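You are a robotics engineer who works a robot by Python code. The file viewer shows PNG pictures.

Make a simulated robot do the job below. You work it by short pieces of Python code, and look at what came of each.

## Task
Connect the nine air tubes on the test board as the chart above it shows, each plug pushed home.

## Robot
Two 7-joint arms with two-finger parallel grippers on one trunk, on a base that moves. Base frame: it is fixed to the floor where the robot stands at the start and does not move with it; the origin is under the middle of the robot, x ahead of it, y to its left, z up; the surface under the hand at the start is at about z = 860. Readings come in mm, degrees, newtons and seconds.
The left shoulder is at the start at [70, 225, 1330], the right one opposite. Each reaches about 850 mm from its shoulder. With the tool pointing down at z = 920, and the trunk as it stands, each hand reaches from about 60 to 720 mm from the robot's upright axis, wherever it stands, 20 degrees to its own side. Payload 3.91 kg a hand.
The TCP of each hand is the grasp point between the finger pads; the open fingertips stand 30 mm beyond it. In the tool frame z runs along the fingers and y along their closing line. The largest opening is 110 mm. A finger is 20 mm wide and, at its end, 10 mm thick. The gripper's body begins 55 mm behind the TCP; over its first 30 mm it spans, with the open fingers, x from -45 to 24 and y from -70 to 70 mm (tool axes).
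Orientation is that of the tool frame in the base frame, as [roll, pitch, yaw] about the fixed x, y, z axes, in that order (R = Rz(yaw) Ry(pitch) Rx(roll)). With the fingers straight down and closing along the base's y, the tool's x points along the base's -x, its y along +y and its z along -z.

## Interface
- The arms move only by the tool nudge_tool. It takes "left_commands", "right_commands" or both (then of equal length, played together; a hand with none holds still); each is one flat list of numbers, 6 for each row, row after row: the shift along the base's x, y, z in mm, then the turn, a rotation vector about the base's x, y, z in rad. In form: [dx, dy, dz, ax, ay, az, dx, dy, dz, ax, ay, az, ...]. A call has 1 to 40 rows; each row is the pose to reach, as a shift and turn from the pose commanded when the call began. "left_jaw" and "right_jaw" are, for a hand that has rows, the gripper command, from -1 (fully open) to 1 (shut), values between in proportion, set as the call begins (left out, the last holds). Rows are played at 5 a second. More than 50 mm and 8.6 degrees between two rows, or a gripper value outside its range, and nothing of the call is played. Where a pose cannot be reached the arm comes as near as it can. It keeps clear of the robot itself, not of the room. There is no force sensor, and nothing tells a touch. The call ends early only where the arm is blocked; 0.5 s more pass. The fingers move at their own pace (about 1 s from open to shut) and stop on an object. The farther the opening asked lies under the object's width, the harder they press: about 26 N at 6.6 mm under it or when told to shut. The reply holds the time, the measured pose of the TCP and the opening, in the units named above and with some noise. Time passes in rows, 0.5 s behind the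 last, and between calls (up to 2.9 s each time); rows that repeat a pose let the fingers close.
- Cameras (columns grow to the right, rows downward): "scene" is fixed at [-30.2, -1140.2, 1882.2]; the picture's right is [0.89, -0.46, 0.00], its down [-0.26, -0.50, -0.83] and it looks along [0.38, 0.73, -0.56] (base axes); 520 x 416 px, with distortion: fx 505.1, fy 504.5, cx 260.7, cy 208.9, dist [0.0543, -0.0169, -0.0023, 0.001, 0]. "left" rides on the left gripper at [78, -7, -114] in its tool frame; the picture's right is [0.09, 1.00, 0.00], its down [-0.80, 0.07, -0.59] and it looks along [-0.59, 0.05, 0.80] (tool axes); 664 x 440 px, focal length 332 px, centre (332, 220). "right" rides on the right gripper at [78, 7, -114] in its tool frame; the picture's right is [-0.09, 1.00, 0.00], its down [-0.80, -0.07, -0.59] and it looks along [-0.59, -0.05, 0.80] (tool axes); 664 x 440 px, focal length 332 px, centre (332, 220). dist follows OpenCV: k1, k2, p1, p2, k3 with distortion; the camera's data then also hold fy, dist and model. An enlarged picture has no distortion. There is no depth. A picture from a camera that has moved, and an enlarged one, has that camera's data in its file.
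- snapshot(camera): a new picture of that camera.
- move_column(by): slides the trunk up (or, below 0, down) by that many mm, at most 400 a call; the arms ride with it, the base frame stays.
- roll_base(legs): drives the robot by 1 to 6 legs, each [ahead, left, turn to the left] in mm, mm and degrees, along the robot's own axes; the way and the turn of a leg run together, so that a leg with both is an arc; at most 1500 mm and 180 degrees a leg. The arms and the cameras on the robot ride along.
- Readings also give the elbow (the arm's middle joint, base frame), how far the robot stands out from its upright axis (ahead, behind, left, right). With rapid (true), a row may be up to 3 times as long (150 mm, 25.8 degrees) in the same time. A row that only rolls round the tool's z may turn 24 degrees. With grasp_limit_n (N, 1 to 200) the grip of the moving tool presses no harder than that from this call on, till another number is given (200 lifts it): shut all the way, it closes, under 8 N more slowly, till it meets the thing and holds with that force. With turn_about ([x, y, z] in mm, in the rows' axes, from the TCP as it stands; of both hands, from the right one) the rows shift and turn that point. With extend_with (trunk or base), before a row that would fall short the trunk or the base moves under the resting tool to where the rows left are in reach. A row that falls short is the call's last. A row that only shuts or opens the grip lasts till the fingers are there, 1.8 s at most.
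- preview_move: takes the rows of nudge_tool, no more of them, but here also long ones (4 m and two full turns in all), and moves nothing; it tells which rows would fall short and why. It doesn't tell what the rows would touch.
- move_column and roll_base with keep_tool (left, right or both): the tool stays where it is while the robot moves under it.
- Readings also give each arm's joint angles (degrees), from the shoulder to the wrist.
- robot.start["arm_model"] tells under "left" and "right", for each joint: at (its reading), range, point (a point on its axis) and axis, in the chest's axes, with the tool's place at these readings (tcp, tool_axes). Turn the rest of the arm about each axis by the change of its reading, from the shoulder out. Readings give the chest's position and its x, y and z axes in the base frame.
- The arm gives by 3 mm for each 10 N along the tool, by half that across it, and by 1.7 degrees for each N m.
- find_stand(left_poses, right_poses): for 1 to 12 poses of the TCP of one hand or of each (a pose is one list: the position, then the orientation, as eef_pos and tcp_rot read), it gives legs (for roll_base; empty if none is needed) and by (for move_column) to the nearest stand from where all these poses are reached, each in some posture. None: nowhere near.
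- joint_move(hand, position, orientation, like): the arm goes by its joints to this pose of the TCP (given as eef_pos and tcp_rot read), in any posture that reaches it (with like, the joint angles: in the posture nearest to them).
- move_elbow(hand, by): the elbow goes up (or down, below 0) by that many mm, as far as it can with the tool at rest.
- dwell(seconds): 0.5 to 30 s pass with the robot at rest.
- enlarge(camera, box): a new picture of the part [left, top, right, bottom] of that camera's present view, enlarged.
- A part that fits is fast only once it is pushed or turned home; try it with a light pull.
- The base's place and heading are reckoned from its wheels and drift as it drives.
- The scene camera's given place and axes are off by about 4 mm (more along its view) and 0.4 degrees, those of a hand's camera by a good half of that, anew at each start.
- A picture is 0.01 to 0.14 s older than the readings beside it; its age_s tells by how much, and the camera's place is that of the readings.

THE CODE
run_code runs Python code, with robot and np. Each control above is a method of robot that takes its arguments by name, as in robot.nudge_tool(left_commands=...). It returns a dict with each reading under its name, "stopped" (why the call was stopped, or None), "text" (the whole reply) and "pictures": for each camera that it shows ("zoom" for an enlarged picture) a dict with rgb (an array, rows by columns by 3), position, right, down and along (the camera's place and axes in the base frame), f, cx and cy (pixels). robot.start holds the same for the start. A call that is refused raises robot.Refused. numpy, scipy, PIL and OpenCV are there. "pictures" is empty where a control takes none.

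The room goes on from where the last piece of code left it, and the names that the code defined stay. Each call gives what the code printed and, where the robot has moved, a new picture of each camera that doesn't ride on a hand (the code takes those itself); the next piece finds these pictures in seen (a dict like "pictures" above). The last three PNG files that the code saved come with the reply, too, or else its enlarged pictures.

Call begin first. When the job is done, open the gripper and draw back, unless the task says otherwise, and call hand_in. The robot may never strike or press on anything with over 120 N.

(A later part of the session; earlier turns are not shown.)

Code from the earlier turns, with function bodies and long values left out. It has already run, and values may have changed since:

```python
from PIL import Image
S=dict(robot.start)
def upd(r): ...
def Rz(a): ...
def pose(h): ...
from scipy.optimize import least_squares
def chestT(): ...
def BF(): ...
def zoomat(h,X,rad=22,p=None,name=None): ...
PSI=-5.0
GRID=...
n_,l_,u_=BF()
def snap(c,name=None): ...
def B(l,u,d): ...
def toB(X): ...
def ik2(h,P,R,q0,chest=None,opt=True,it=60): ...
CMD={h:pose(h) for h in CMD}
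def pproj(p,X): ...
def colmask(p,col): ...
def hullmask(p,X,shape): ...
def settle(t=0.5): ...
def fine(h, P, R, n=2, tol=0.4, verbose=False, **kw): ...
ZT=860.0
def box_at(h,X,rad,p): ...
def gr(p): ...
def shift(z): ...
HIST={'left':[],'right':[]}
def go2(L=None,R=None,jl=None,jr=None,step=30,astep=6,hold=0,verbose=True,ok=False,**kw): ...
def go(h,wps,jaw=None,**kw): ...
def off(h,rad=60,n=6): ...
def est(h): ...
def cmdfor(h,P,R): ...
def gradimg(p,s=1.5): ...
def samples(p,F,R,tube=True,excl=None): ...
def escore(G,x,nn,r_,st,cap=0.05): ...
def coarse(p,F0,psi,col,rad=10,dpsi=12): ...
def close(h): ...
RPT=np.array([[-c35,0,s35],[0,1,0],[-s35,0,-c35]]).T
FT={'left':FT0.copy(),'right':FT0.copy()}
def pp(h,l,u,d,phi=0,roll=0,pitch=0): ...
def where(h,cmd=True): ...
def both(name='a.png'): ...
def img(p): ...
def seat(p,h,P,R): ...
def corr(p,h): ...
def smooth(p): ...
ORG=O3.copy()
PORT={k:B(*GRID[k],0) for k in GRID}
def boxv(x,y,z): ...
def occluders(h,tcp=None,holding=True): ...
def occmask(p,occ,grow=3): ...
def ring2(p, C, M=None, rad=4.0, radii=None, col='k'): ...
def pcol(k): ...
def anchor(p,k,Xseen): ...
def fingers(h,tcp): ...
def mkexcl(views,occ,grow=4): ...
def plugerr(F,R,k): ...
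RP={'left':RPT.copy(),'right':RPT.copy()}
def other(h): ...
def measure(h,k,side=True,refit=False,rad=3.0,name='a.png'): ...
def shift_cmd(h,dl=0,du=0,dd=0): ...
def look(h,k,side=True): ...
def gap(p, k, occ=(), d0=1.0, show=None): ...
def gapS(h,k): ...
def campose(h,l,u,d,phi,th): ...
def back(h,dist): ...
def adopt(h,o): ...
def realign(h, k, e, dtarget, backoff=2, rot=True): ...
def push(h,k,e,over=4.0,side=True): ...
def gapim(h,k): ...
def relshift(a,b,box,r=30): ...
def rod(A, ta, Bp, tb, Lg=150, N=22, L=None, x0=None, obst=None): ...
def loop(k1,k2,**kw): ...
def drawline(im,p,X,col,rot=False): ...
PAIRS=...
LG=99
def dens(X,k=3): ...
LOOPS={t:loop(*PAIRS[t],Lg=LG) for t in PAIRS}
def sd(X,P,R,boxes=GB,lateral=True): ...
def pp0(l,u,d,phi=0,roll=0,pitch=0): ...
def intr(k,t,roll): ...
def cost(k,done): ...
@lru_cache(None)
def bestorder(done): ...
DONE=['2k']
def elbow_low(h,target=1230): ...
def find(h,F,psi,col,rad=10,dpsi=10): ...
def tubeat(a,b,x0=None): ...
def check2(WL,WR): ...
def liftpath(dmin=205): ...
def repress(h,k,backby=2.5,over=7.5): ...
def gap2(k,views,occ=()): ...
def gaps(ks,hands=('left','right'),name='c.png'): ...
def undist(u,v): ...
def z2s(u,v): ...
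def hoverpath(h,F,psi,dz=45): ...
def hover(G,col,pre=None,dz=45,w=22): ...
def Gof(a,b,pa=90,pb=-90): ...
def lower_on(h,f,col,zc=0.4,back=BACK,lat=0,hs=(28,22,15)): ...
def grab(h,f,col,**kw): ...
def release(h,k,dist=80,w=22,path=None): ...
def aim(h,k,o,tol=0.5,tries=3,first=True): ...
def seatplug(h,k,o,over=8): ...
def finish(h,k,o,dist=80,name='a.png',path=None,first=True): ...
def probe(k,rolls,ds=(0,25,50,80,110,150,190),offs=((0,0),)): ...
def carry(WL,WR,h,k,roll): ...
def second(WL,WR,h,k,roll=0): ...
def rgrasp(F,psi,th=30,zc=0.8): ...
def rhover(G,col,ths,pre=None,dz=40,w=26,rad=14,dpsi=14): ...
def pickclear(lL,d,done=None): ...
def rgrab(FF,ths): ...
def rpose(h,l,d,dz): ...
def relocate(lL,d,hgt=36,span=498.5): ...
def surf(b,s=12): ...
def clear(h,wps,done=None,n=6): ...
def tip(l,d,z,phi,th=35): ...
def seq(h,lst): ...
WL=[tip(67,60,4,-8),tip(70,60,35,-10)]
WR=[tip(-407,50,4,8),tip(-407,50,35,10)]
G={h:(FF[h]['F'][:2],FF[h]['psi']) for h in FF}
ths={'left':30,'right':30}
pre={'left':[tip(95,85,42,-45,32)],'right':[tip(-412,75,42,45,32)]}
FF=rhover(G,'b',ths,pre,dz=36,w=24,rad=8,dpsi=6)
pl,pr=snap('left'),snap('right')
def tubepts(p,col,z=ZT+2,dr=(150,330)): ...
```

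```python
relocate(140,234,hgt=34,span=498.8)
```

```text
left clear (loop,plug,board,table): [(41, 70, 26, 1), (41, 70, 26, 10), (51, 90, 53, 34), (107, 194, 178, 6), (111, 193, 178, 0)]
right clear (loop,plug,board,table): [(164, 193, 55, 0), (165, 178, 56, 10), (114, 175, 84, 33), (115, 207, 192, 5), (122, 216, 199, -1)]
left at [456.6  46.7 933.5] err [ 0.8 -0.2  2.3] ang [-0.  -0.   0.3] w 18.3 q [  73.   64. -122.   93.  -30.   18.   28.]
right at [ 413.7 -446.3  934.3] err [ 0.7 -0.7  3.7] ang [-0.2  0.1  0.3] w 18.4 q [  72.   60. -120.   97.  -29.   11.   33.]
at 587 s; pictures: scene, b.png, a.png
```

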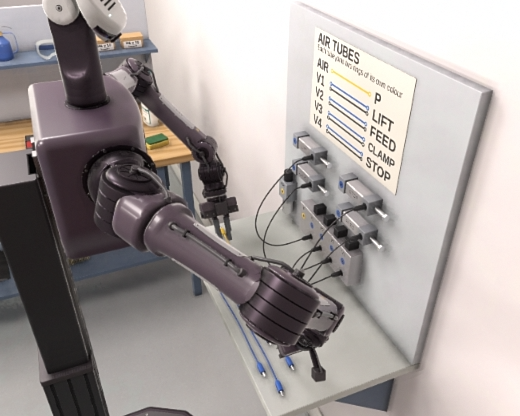

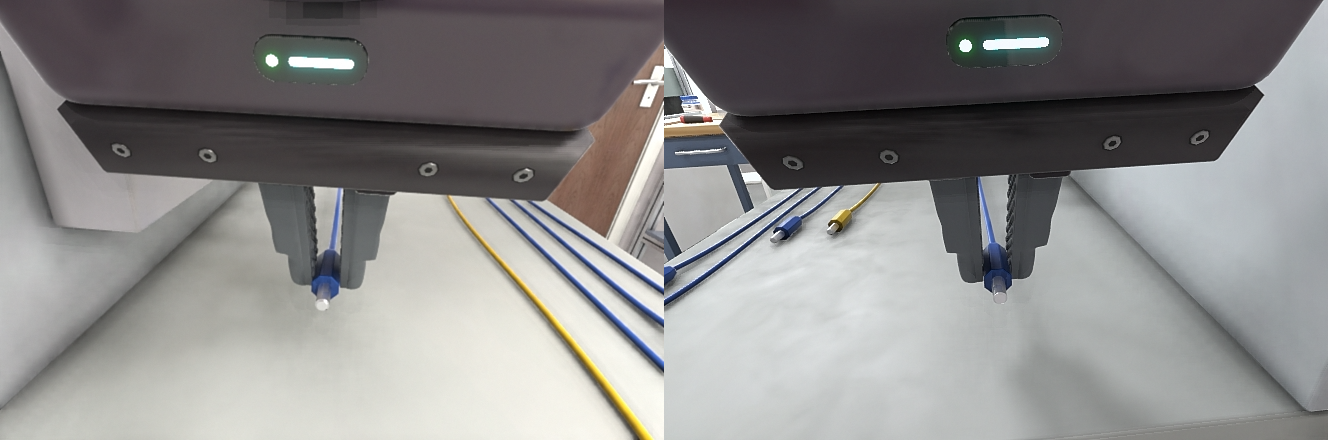

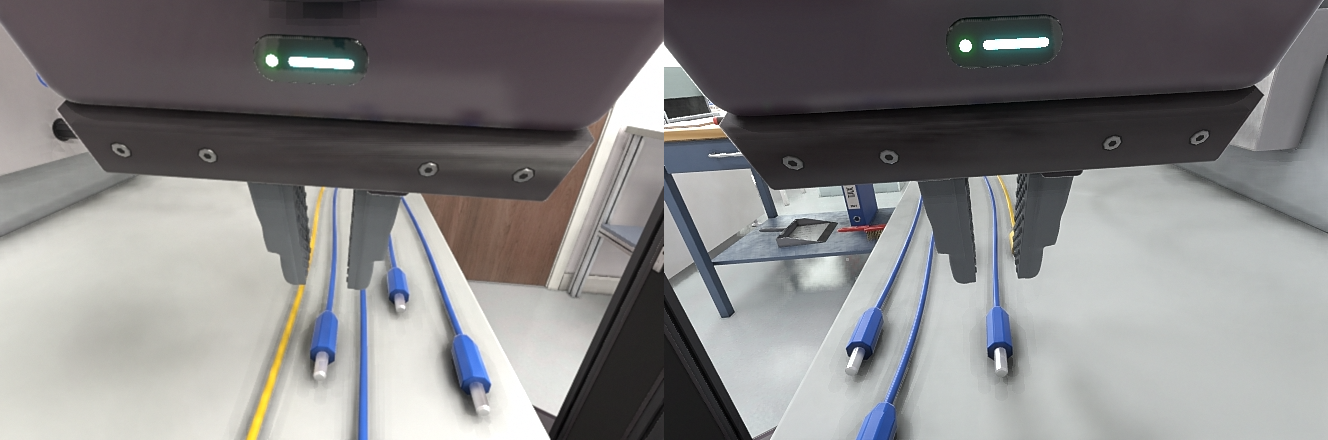

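```python
for r in(-30,-40,-50):
    print(r,[ik2('right',*pp0(l,u,d,0,r),[25,5,-55,70,-10,-50,75])[:3] for l,u,d in((55,42,0),(100,110,150))])
pre={'left':[pp0(190,10,215,-45)],'right':[pp0(-360,10,215,45)]}
FF=hover(Gof((240,210),(-259,210)),'y',pre=pre,dz={'left':45,'right':32},w=19)
```

```text
-30 [(array([ 50.3, -37.3, -77.8,  14.6,   0.1, -76.4,  59.7]), -14.3, 57.1), (array([ 46.8, -42.6, -82.1,  28.3,  -1. , -95.6,  66.6]), -19.6, 0.0)]
-40 [(array([ 49.7, -37.5, -82.1,  14.9,   0. , -82.2,  57.5]), -14.5, 76.6), (array([ 47.7, -58.4, -85.6,  -0.3,   0.2, -89.9,  61.2]), -35.4, 17.0)]
-50 [(array([ 49.3, -37.4, -85.5,  15. ,   0. , -86.7,  55.7]), -14.4, 95.0), (array([ 46.1, -55.8, -90.8,   4.1,   0. , -98.2,  56.9]), -32.8, 43.0)]
left clear (loop,plug,board,table): [(124, 215, 179, 48), (160, 247, 199, 92), (108, 212, 172, 72), (22, 138, 154, 46)]
right clear (loop,plug,board,table): [(122, 209, 194, 47), (84, 201, 222, 92), (13, 160, 175, 72), (-11, 123, 154, 33)]
left [  63.   91. -113.  123.   -7.  -38.  102.] [165.6, 322.4, 1412.1]
right [-18.  51. -32. 128.  10. -65.  57.] [32.9, -643.6, 1233.7]
left at [487.9 118.9 939. ] err [1.  0.8 2.3] ang [ 0.   0.1 -0. ] w 18.3 q [   4.   26.  -13.   90.  -61. -100.  162.]
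right at [ 449.  -324.2  926.2] err [ 0.8 -0.7  2.5] ang [ 0.   0.3 -0. ] w 18.4 q [  31.    9.  -80.   71.   55. -115.   99.]
left plug [490.6 146.5 866.3] 83.0 score 0.91 board [240.8 -76.7 208.8]
right plug [ 445.  -352.6  866.3] -96.5 score 0.94 board [-260.4  -76.7  210.7]
at 598 s; pictures: scene, b.png, a.png
```

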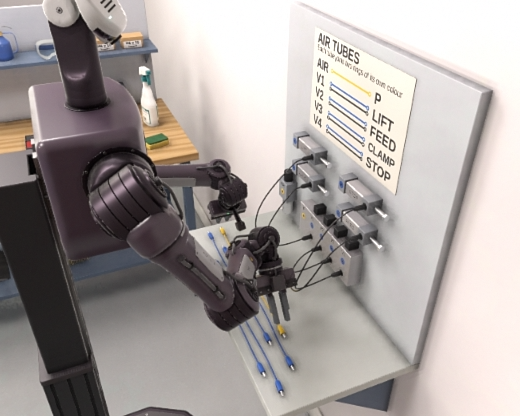

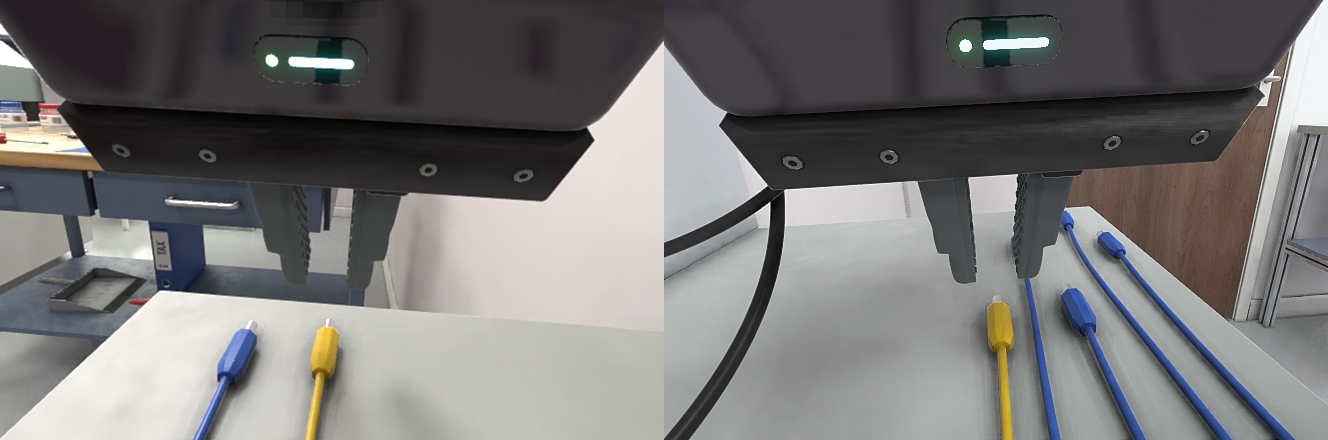

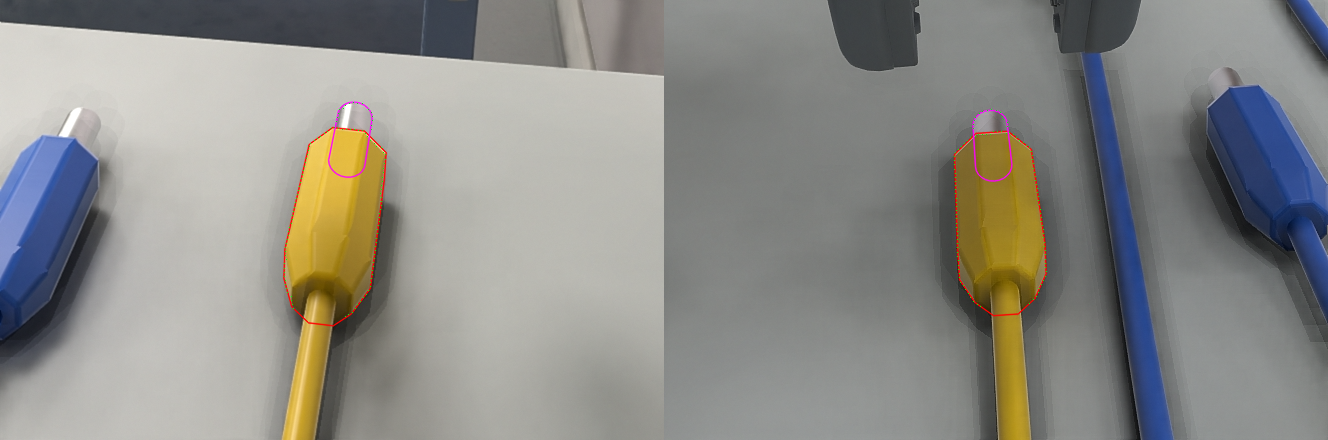

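```python
c,A=chestT()
for sh in(230,280):
  for dz in(0,-80):
    ch=(c+sh*l_+[0,0,dz],A)
    print(sh,dz,[(r,[ik2('right',*pp0(l,u,d,0,r),[25,5,-55,70,-10,-50,75],ch)[1:3] for l,u,d in((55,42,0),(100,110,150))]) for r in(-35,-45)],ik2('left',*pp0(210,42,0),[25,5,-55,70,-10,-50,75],ch)[1:3],ik2('left',*campose('left',430,70,200,-42,48),[10,50,-10,90,-60,-10,40],ch)[1:3])
ims=[grab('left',FF['left'],'y'),grab('right',FF['right'],'y',lat=-0.5,hs=(25,20,15))]
Image.fromarray(np.vstack(ims)).save('a.png')
a,b=where('left'),where('right'); print(a,b)
WL=[pp('left',a[0]-2,a[1]+10,a[2],a[3]),pp('left',a[0]-4,-36,a[2],85),pp('left',220,15,225,60),pp('left',120,80,225,25),pp('left',20,110,215,0)]
WR=[pp('right',b[0]+2,b[1]+10,b[2],b[3]),pp('right',b[0]+3,-38,b[2]+5,-82),pp('right',-243,10,230,-55),pp('right',-275,80,228,-22),pp('right',-290,110,222,5)]
okk=check2(WL,WR)
```

```text
230 0 [(-35, [(27.2, 0.0), (1.2, 0.0)]), (-45, [(21.4, 0.0), (-3.7, 0.0)])] (48.1, 0.0) (48.4, 0.0)
230 -80 [(-35, [(18.0, 0.0), (-7.8, 0.0)]), (-45, [(14.2, 0.0), (-12.3, 0.0)])] (39.1, 0.0) (41.9, 0.0)
280 0 [(-35, [(28.5, 0.0), (2.4, 0.0)]), (-45, [(24.0, 0.0), (-3.1, 0.0)])] (42.8, 0.0) (49.3, 0.0)
280 -80 [(-35, [(19.2, 0.0), (-6.6, 0.0)]), (-45, [(14.8, 0.0), (-11.6, 0.0)])] (36.6, 0.0) (39.4, 0.0)
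left plug [490.8 146.1 866.3] 83.0 score 0.93
left at [488.2 116.5 890.9] err [ 1.8 -0.4  2.2] ang [0.3 0.2 0.1] w 18.3 q [  7.  34. -30.  85. -39. -89. 153.]
left at [488.1 116.8 891. ] err [ 1.7 -0.1  2.3] ang [ 0.1  0.2 -0. ] w 11.4 q [  7.  34. -30.  85. -39. -89. 153.]
right plug [ 444.8 -350.7  866.3] -96.6 score 0.94
right at [ 449.3 -322.3  893.3] err [ 0.5 -1.7  4.6] ang [0.1 0.2 0.1] w 18.3 q [  27.    4.  -75.   62.   55. -107.   99.]
right at [ 448.1 -321.2  893.2] err [-0.7 -0.6  4.5] ang [-0.2  0.6  0.2] w 11.5 q [  27.    4.  -76.   62.   55. -108.   99.]
[240.2 -79.4 209.2  87.8] [-257.6  -79.3  210.5  -91.8]
chord,height,loop,hands [(433, 1, 89, 91), (431, 6, 82, 87), (412, 40, 98, 90), (371, 99, 99, 162), (312, 116, 72, 200)]
left clear (loop,plug,board,table): [(16, 151, 154, 0), (16, 151, 154, 14), (40, 169, 160, 50), (76, 191, 195, 103), (45, 194, 218, 162)]
right clear (loop,plug,board,table): [(-6, 120, 151, 0), (-6, 123, 155, 13), (9, 150, 168, 47), (53, 185, 202, 99), (58, 203, 226, 162)]
at 612 s; pictures: scene, a.png
```

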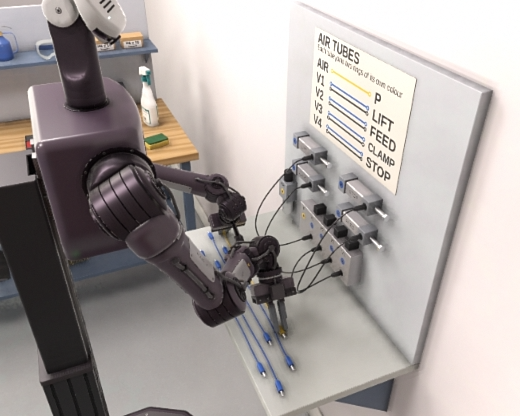

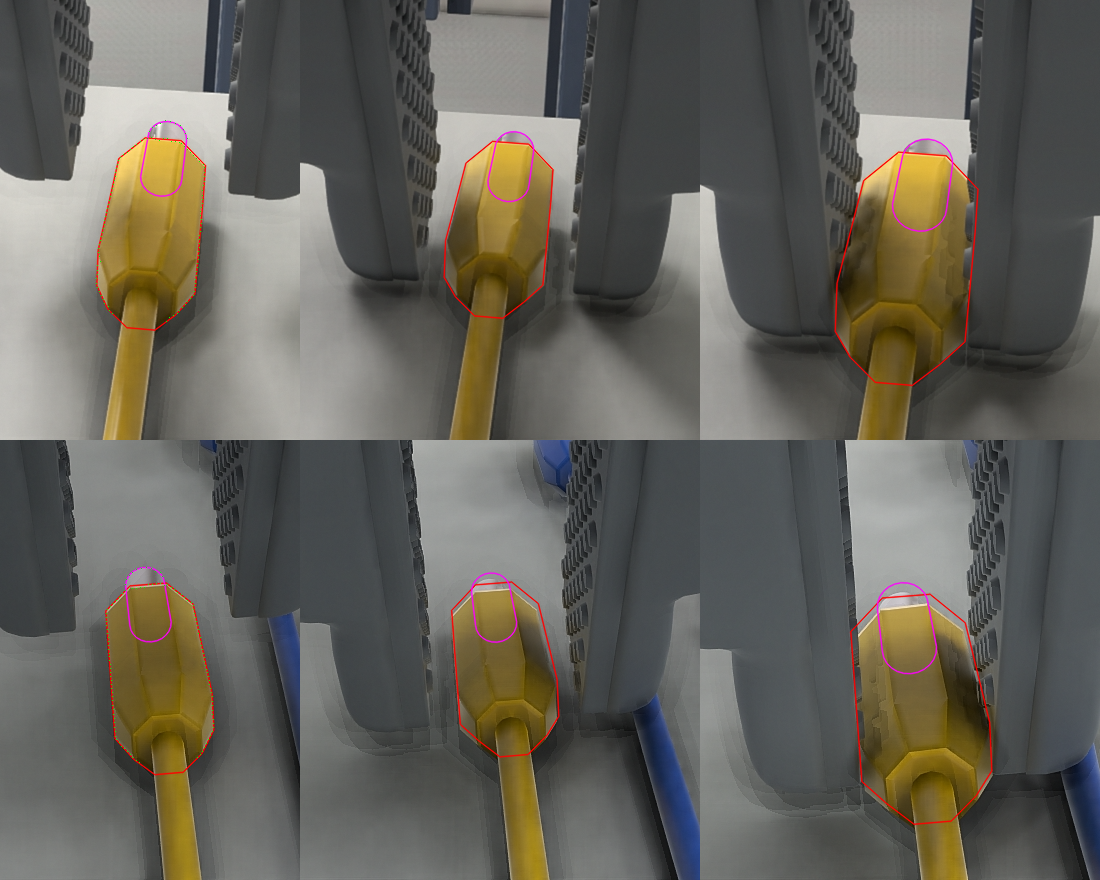

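```python
assert okk
FT['right']=FT['right']-1.0*RPT[:,2]
go2(WL[:3],WR[:3],step=12,astep=4,verbose=False)
go2(WL[3:],WR[3:],step=20,astep=5)
both('c.png')
def basemove(left):
    before={h:(pose(h),CMD[h]) for h in CMD}; b0=np.array(S['robot x, y, heading'])
    r=upd(robot.roll_base(legs=[[0,left,0]])); print(r['stopped'],S['robot x, y, heading']); settle(1.0)
    b1=np.array(S['robot x, y, heading']); dR=Rz(b1[2]-b0[2])
    for h in CMD:
        P,R=before[h][1]; CMD[h]=(dR@(P-[b0[0],b0[1],0])+[b1[0],b1[1],0],dR@R); HIST[h]=[]
        print(h,pose(h)[0]-CMD[h][0])
basemove(250)
both('b.png');
```

```text
left at [ 437.8  -70.3 1080.1] err [1.9 0.  2. ] ang [-0.2  0.   0.2] w 11.4 q [  5.  47. -33. 135. -64. -73. 117.]
right at [ 402.  -381.3 1079.7] err [ 0.2 -0.2  1.6] ang [-0.1 -0.2  0. ] w 11.4 q [-25.  28. -29. 138.  33. -70.   2.]
None [67.4, 52.5, -4.8]
left [-0.5  2.5  1.4]
right [-0.5  2.   2.1]
at 622 s; pictures: scene, c.png, b.png
```

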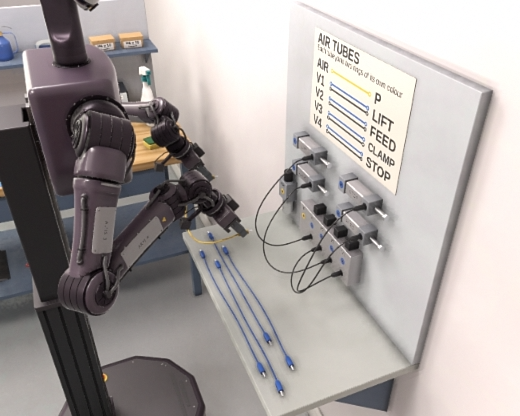

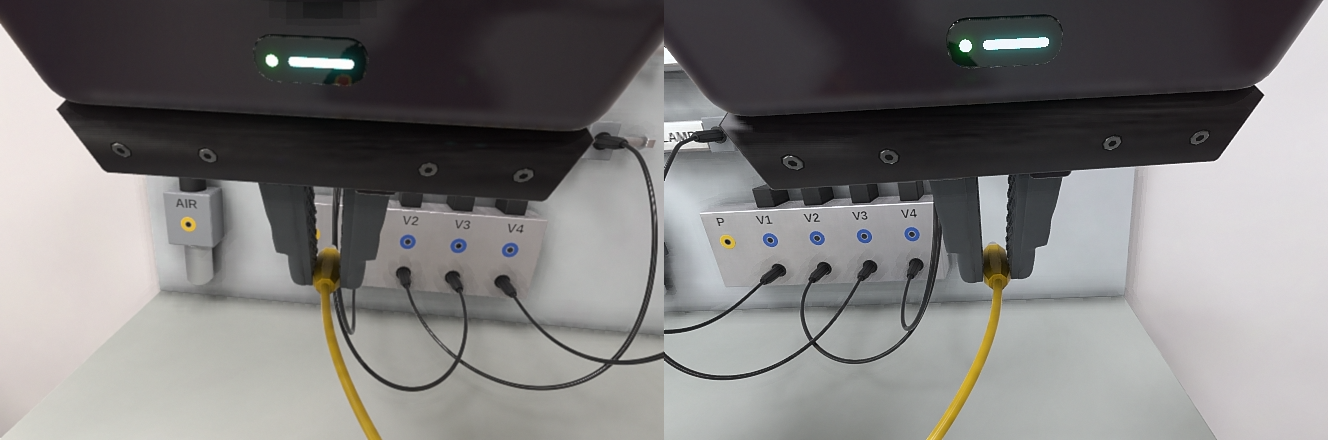

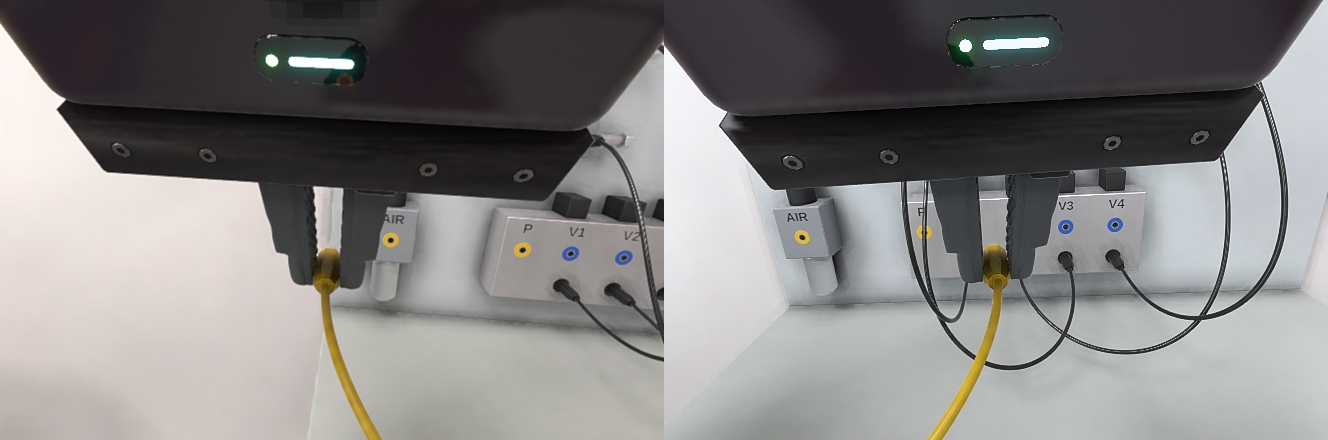

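```python
def register(keys):
    global ORG,PSI,n_,l_,u_,PORT,LOOPS
    rays=[]
    for h in keys:
        p=snap(h)
        for k in keys[h]:
            z=zoomat(h,PORT[k],p=p); r=ring2(z,PORT[k],occmask(z,occluders(h)),rad=9,col=pcol(k))
            if r and r['n']>45:
                d=r['X']-z['position']; rays.append((k,z['position'],d/np.linalg.norm(d))); print(h,k,toB(r['X'])[:2]-GRID[k],r['n'])
    def res(x):
        R=Rz(PSI+x[2]); return np.concatenate([np.cross(ORG+[x[0],x[1],x[3]]+GRID[k][0]*R[:,1]+GRID[k][1]*R[:,2]-o,d) for k,o,d in rays]+[[x[2]*2,x[3]*0.3]])
    s=least_squares(res,np.zeros(4)); print('shift',np.round(s.x,2),'rms',s.fun.std().round(2))
    LB={t:toB(LOOPS[t]) for t in LOOPS}
    ORG=ORG+[s.x[0],s.x[1],0]; PSI=PSI+s.x[2]; n_,l_,u_=BF(); PORT={k:B(*GRID[k],0) for k in GRID}
    LOOPS={t:np.array([B(*b) for b in LB[t]]) for t in LB}
for i in range(2):
    a={h:CMD[h] for h in CMD}; go2((a['left'][0]+4*n_,a['left'][1]),(a['right'][0]+4*n_,a['right'][1]),verbose=False); settle()
register({'left':['AIR','P','V1b','V2b'],'right':['AIR','V3b','V4b']})
print(where('left'),where('right'))
WL=[pp('left',235,75,130,0),pp('left',210,42,50,0)]
WR=[pp('right',-45,110,215,20),pp('right',-50,100,215,28)]
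check2(WL,WR)
```

```text
left AIR [-2.4 -0.2] 57
left P [-2.8 -0.2] 71
left V1b [-3.  -0.1] 139
left V2b [-3.2 -0.1] 141
right AIR [-2.3 -0.2] 90
right V3b [-2.3 -0.6] 134
right V4b [-2.4 -0.7] 143
shift [-0.9 -2.3 -0.1 -0. ] rms 0.15
[268.  110.  206.8  -0.1] [-42.  109.  214.4   4.9]
chord,height,loop,hands [(303, 96, 112, 181), (323, 81, 101, 182)]
left clear (loop,plug,board,table): [(151, 194, 134, 152), (122, 135, 54, 119)]
right clear (loop,plug,board,table): [(66, 202, 212, 188), (73, 206, 209, 178)]
at 625 s; pictures: scene, 1193_zoom.png, 1194_zoom.png, 1195_zoom.png
```

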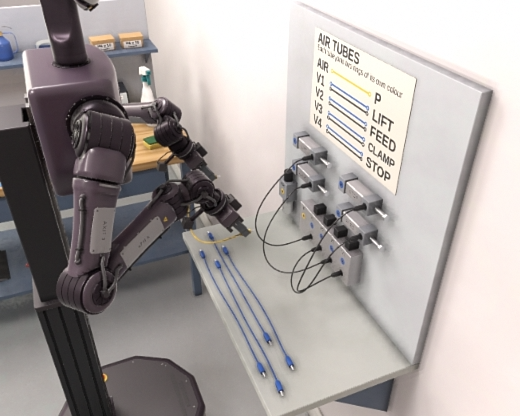

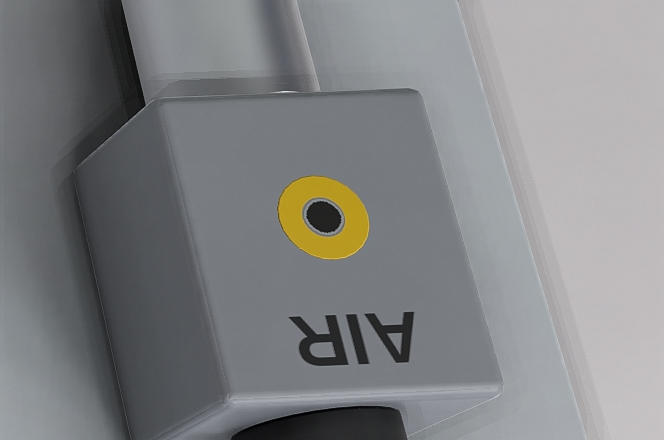

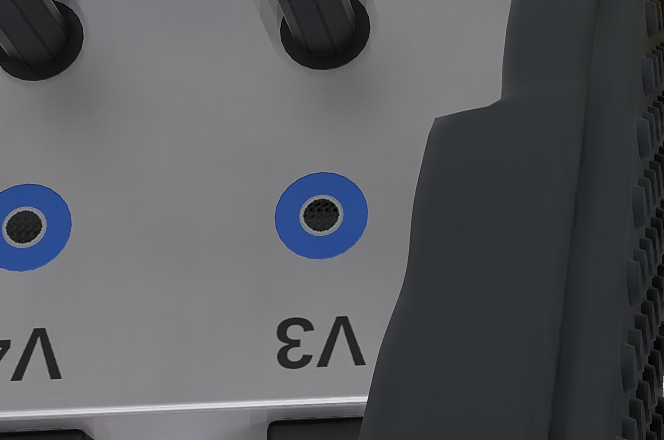

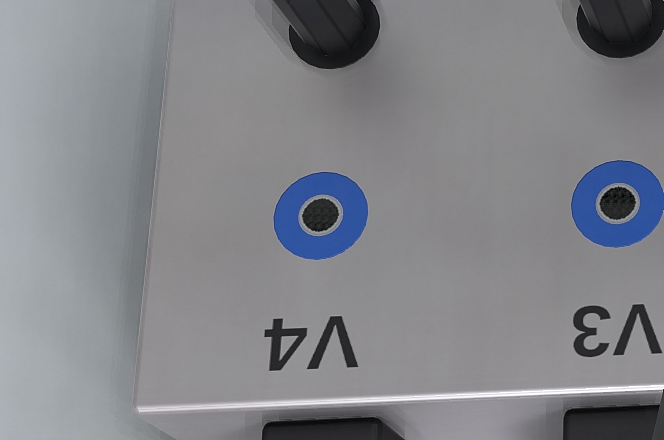

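```python
WR=[pp('right',-50,105,210,18),pp('right',-62,95,200,22)]
assert check2(WL,WR)
go2(WL,WR,step=18,astep=5)
o_=off('left'); l,u=np.array(GRID['AIR'])-[o_[:3]@l_,o_[2]]
go('left',pp('left',l,u,25),step=4,hold=1); settle(); both('b.png')
o=measure('left','AIR',refit=True)
```

```text
chord,height,loop,hands [(306, 95, 111, 184), (323, 79, 97, 188)]
left clear (loop,plug,board,table): [(151, 194, 134, 152), (122, 135, 54, 119)]
right clear (loop,plug,board,table): [(66, 201, 207, 183), (72, 193, 196, 173)]
left at [ 616.   101.8 1012.6] err [-0.3 -0.6  2.5] ang [0.  0.  0.2] w 11.4 q [ 34.  33. -58.  97. -36. -63.  95.]
right at [ 443.6 -166.1 1067.1] err [-0.3  0.3  3. ] ang [0.  0.2 0.4] w 11.4 q [-21.  26.   4. 132. -60. -55.  58.]
left at [ 640.7  101.9 1009.4] err [-0.5  1.2  1.9] ang [-0.  -0.1  0.3] w 11.4 q [ 36.  30. -57.  92. -35. -61.  93.]
AIR own [ 0.6 -0.3 25.2  0.2  0.1] n=36 shift [-0.1 -0.2] | fit [ 0.75 -0.23 25.32  0.47 -0.15] x [-0.13  0.1   0.14  0.02  0.21  0.24] cost 0.14
at 632 s; pictures: scene, b.png, a.png
```

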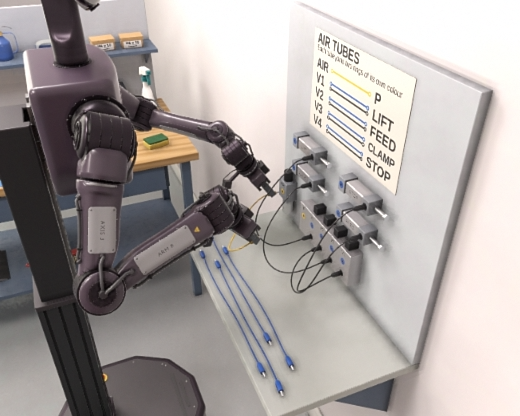

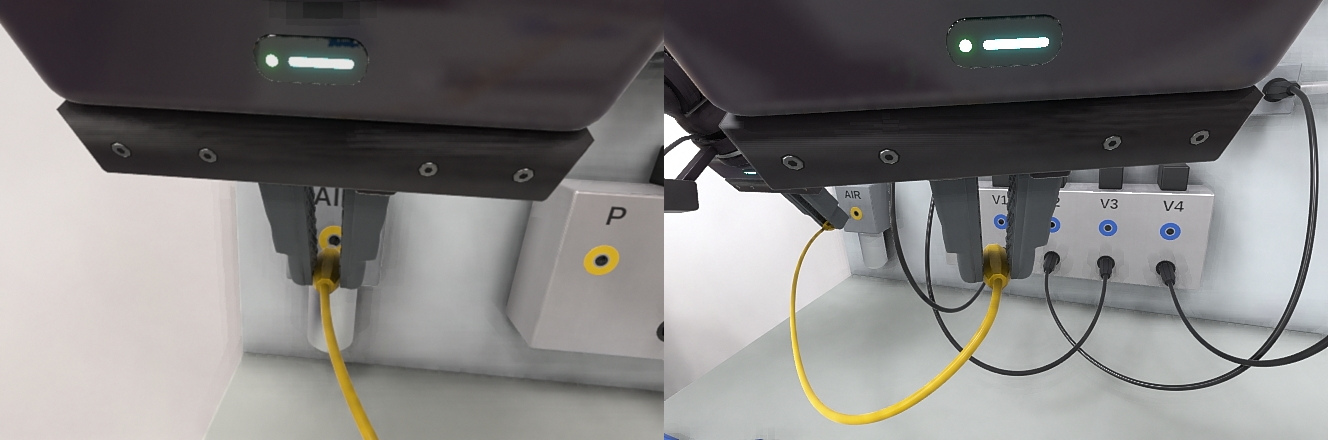

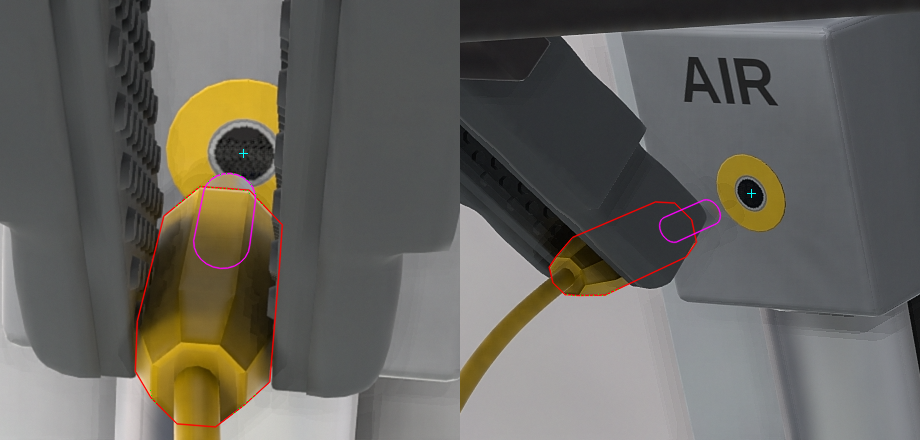

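```python
finish('left','AIR',o,dist=70)
```

```text
AIR own [ 0.4  0.  17.1  0.3 -0.1] n=27 shift [0.3 0.1] | fit [ 0.36  0.24 17.74  0.27 -0.26] x [-0.63 -0.04  0.28 -0.08  0.21 -0.07] cost 0.20
AIR short of home by reading (7 before, push, push, pull): [9.9, 0.0, -0.1, 0.1]
AIR GAP 0.35 coarse 0.0 0 0.75 rings [30] [-0.35  0.11  0.13  0.99  0.13  0.9 ]
at 646 s; pictures: scene, a.png
```

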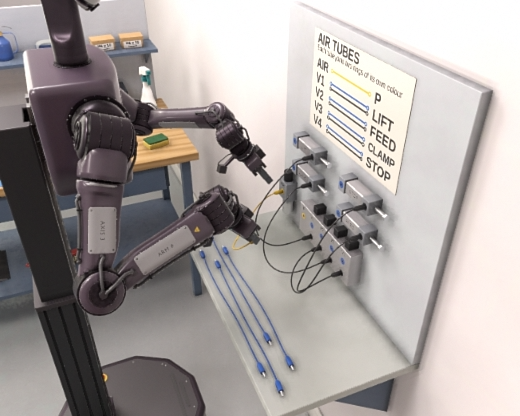

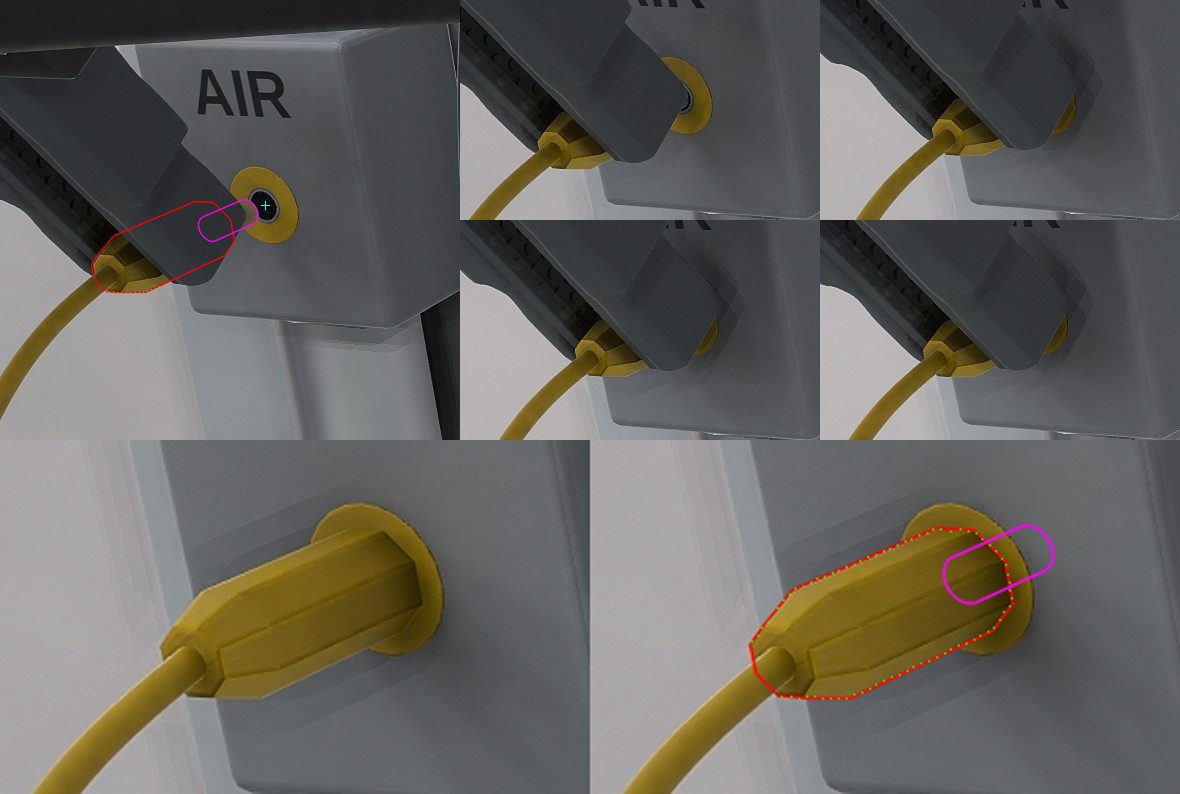

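```python
def tube1(k,h,wps):
    X=np.vstack([dens(LOOPS[t]) for t in DONE]); o=[]
    for P,R in wps:
        Rp=R@RP[h]; e=P+R@FT[h]-30*Rp[:,0]; T=rod(PORT[k]-30*n_,-n_,e,-Rp[:,0],Lg=LG,N=14); b=toB(T); i=b[:,1].argmin()
        o.append((int(np.linalg.norm(e-PORT[k]+30*n_)),int(b[i,1]+83),int(b[i,2]),int(np.linalg.norm(dens(T)[:,None]-X[None],axis=2).min())))
    print('chord,height,d of lowest,loop',o)
WL=[pp0(290,120,90,-20),campose('left',430,65,190,-43,50)]
clear('left',WL); go('left',WL,step=25)
WR=[pp('right',30,105,205,8,-5),pp('right',95,85,165,0,-22),pp('right',85,62,100,0,-34),pp('right',60,45,48,0,-38)]
clear('right',WR); tube1('AIR','right',WR); print(go2(None,WR,preview=True))
settle(); gap2('AIR',[zoomat(h,PORT['AIR']-n_*12,rad=20) for h in('right',)]); both('b.png');
```

```text
left clear (loop,plug,board,table): [(142, 147, 50, 178), (226, 247, 97, 106)]
left at [624.8 232.7 996.7] err [-0.5  0.4  3.7] ang [-0.4 -0.1  0.5] w 22.6 q [ 16.  55. -40.  92. -29.  -2.  46.]
right clear (loop,plug,board,table): [(34, 183, 197, 175), (21, 163, 169, 156), (39, 113, 104, 130), (26, 64, 52, 112)]
chord,height,d of lowest,loop [(282, 60, 218, 71), (205, 24, 211, 79), (161, 7, 191, 60), (157, 1, 172, 50)]
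True
AIR GAP 0.16 coarse 0.0 0 0.72 rings [29] [-0.16  0.1   0.23  0.02  0.14  0.64]
at 649 s; pictures: scene, b.png
```

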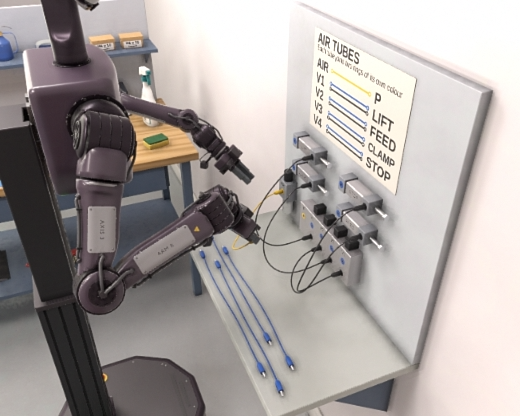

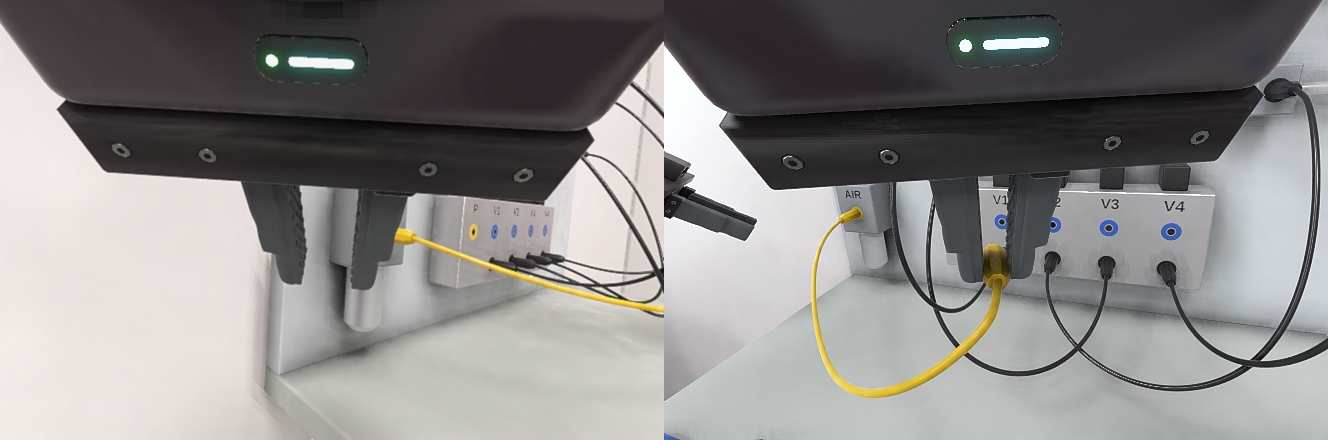

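```python
go('right',WR,step=15,astep=4)
o_=off('right'); l,u=np.array(GRID['P'])-[o_[:3]@l_,o_[2]]
go('right',pp('right',l,u,25,0,-38),step=4,hold=1); settle(); both('b.png')
o=measure('right','P',refit=True)
```

```text
right at [ 604.5  -31.3 1010. ] err [-1.9 -0.   1.5] ang [0.2 0.3 0.5] w 11.4 q [ 44.  10. -78.  76. -15. -96.  68.]
right at [ 627.6  -38.1 1007. ] err [-1.3 -0.   2.9] ang [0.2 0.3 0.5] w 11.4 q [ 46.   9. -78.  72. -15. -93.  67.]
P own [ 0.6  0.5 26.6  0.5 -0.3] n=56 shift [ 0.1 -0.2] | fit [-0.09 -0.03 24.88  0.02 -0.63] x [ 1.66 -0.17 -0.74 -1.54  0.59 -0.14] cost 0.55
at 657 s; pictures: scene, b.png, a.png
```

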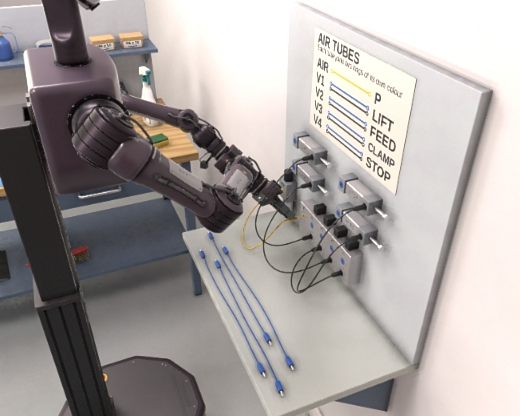

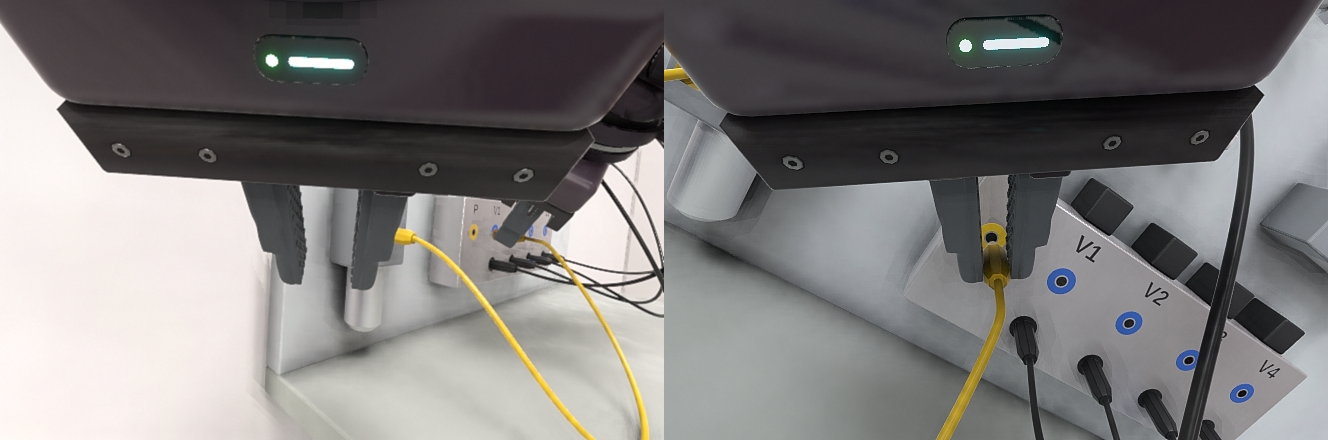

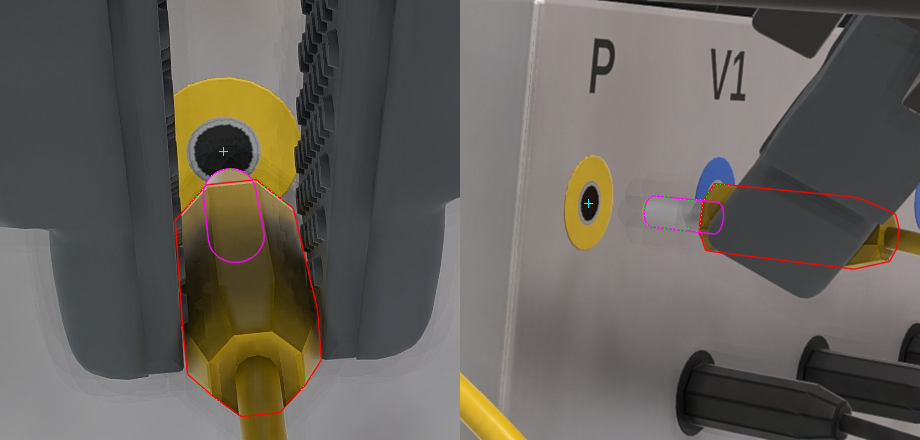

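```python
o=aim('right','P',o); im=seatplug('right','P',o)
Image.fromarray(np.hstack([o['im'][:,460:],im])).save('a.png')
```

```text
P own [-0.2 -0.2 17.2 -0.2 -0. ] n=46 shift [ 0.6 -0.2] | fit [-0.33 -0.3  16.68 -0.06  0.18] x [ 0.5  -0.05 -0.21 -1.15 -0.27 -0.  ] cost 0.44
P short of home by reading (7 before, push, push, pull): [9.5, 0.5, 0.4, 0.8]
at 668 s; pictures: scene, a.png
```

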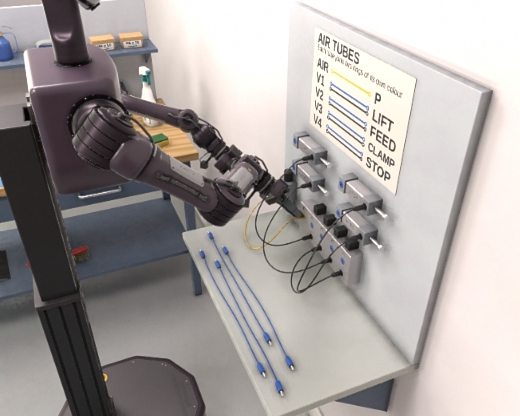

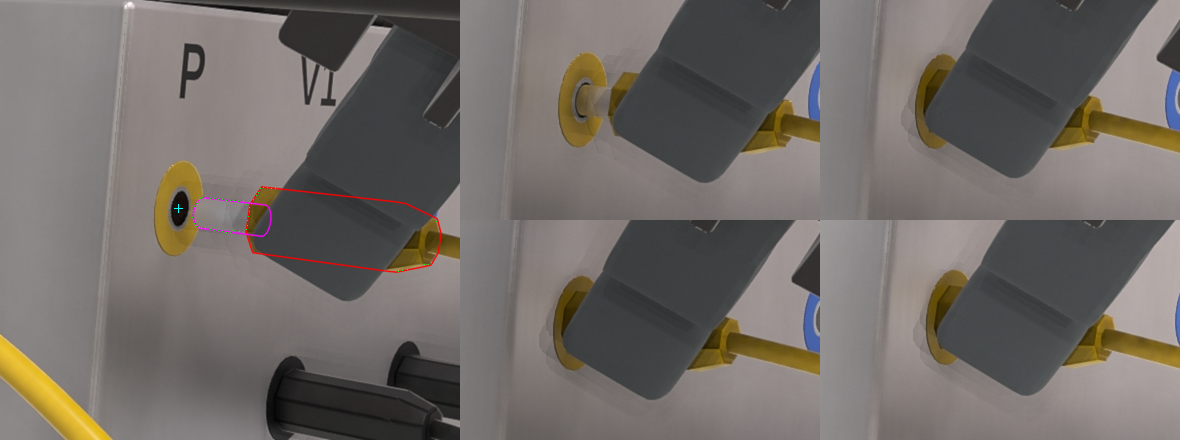

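```python
im=release('right','P',dist=55)
WR=[pp0(105,95,110,0,-30),pp0(95,105,200,0,-12),pp0(-20,110,225,10,0)]
clear('right',WR); DONE.append('y')
assert go2(None,WR,preview=True); go('right',WR,step=20,astep=5)
go('left',campose('left',440,110,190,-28,42),step=20); settle()
gaps(['AIR','P'],hands=('left',)); both('b.png');
```

```text
P GAP 0.07 coarse 0.0 9 0.8 rings [29] [-0.07 -0.06  0.18 -4.03 -0.52 -0.84]
right clear (loop,plug,board,table): [(51, 82, 49, 146), (54, 128, 127, 165), (38, 185, 206, 180)]
right at [ 421.4 -117.1 1080.9] err [-1.6 -0.9  2.8] ang [-0.2 -0.   0.3] w 21.4 q [-21.  37. -22. 139. -15. -71.  48.]
left at [ 646.2  273.6 1019.8] err [0.7 0.3 1.2] ang [-0.2 -0.3  0.5] w 22.6 q [ 18.  57. -36.  95. -34. -17.  60.]
AIR GAP 0.03 coarse 0.0 0 0.71 rings [32] [-0.03 -0.17  0.13  0.76  0.15 -1.13]
P GAP 0.08 coarse 0.0 9 0.85 rings [24] [-0.08 -0.12  0.11 -2.32 -0.23 -1.4 ]
at 677 s; pictures: scene, c.png, b.png
```

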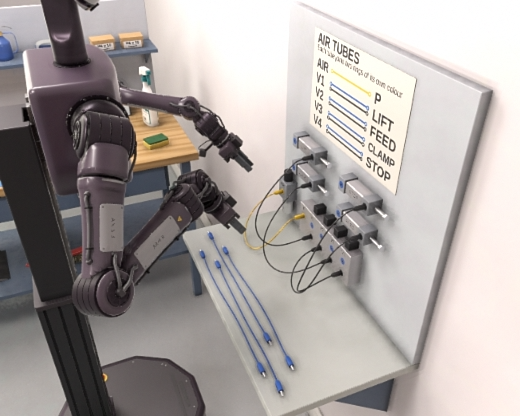

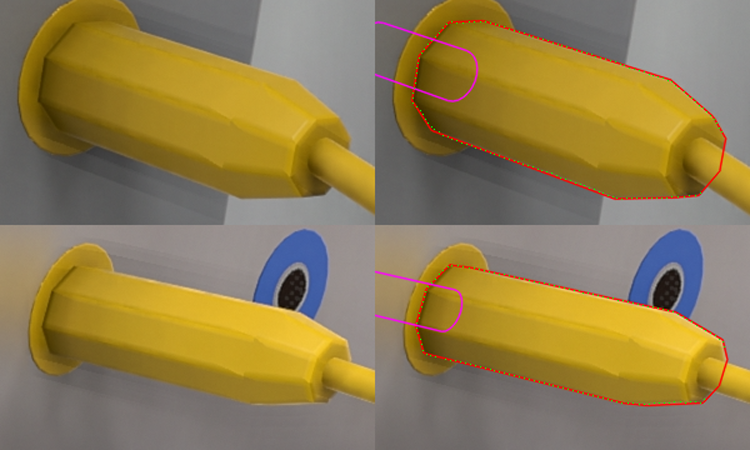

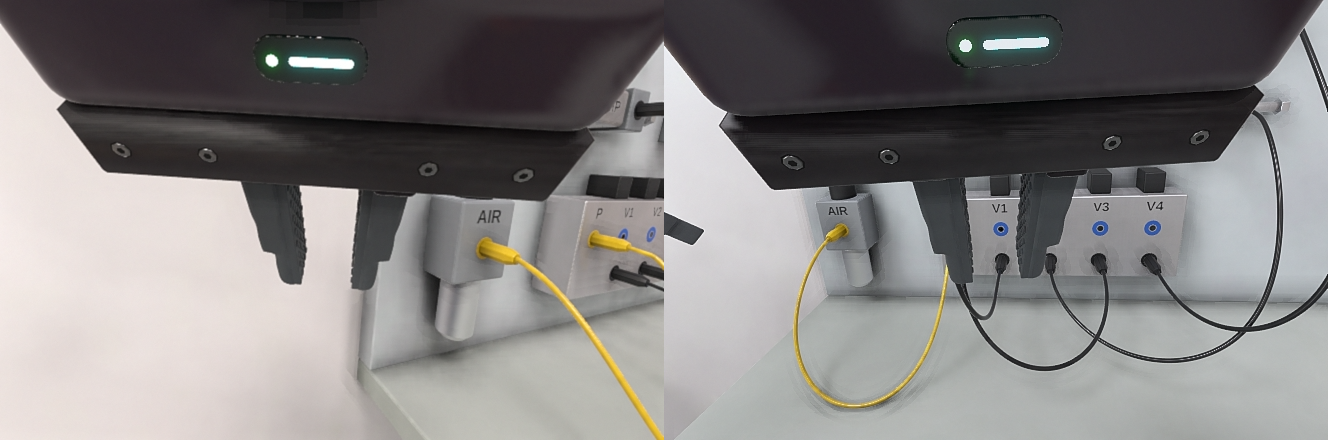

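```python
go('left',[pp0(330,90,150,-15),pp0(330,100,225,-5)],step=25)
go('right',pp0(-70,100,225,5),step=25)
basemove(-250)
for i in range(2):
    a={h:CMD[h] for h in CMD}; go2((a['left'][0]+4*n_,a['left'][1]),(a['right'][0]+4*n_,a['right'][1]),verbose=False); settle()
register({'left':['V1b','V2b','V3b','V4b'],'right':['V1b','V2b','V3b','V4b']})
print(bestorder(tuple(sorted(DONE))))
for seq_ in(['3b','1b','4b','2b'],['3b','1b','2b','4b'],['1b','3b','4b','2b']):
    d_=list(DONE); o_=[]
    for t in seq_: o_.append((t,[(round(c),r) for c,r in (cost(k,tuple(d_)) for k in PAIRS[t])])); d_.append(t)
    print(o_)
FF=hover(Gof((140,234),(-359,234)),'b',w=19)
```

```text
left at [ 453.2  238.8 1070.4] err [-1.2 -0.9  2.3] ang [-0.2 -0.1  0.2] w 22.6 q [ -3.  76. -35. 138. -29. -54.  98.]
right at [ 418.  -164.4 1070.5] err [-0.5 -0.9  2.4] ang [-0.3  0.3  0.4] w 21.4 q [-30.  34. -10. 138. -18. -66.  48.]
None [43.1, -196.5, -4.9]
left [3.8 1.  2.3]
right [3.4 1.5 1.3]
left V2b [3.7 0.4] 143
left V3b [4.  0.4] 144
left V4b [4.4 0.5] 140
right V1b [0.8 0.8] 143
right V2b [1.  0.8] 142
right V3b [1.2 0.8] 144
right V4b [1.5 0.9] 96
shift [ 2.6  2.5  0.1 -0.2] rms 0.13
(np.float64(40.683838832119534), (('3b', [(0, 0), (0, 0)]), ('1b', [(15, 30), (0, 0)]), ('4b', [(3, -15), (0, 0)]), ('2b', [(0, 0), (23, -45)])))
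[('3b', [(0, 0), (0, 0)]), ('1b', [(15, 30), (0, 0)]), ('4b', [(3, -15), (0, 0)]), ('2b', [(0, 0), (23, -45)])]
[('3b', [(0, 0), (0, 0)]), ('1b', [(15, 30), (0, 0)]), ('2b', [(0, 0), (0, 0)]), ('4b', [(64, 60), (0, 0)])]
[('1b', [(15, 30), (0, 0)]), ('3b', [(0, 0), (26, -45)]), ('4b', [(3, -15), (0, 0)]), ('2b', [(0, 0), (23, -45)])]
left clear (loop,plug,board,table): [(66, 200, 224, 117), (56, 173, 196, 72), (6, 146, 178, 46)]
right clear (loop,plug,board,table): [(92, 217, 231, 117), (64, 189, 204, 72), (15, 160, 180, 46)]
left [-38.  40.  -5. 129.  -3. -56.  50.] [23.4, 220.9, 1232.0]
right [-19.  51. -36. 128.  21. -64.  49.] [27.8, -644.0, 1233.0]
left at [459.   24.7 939.1] err [3.  3.7 2.4] ang [0.2 0.1 0.2] w 19.5 q [  25.   34.  -76.   91.   64. -111.   88.]
right at [ 419.8 -418.4  937.9] err [2.8 2.2 1.2] ang [-0.1  0.5  0.2] w 19.5 q [  28.   27.  -79.   88.   56. -114.   97.]
left plug [456.4  49.2 866.3] 85.1 score 0.85 board [140.3 -76.7 236.1]
right plug [ 412.  -447.   866.3] -97.8 score 0.84 board [-357.9  -76.8  236.7]
at 695 s; pictures: scene, b.png, a.png
```

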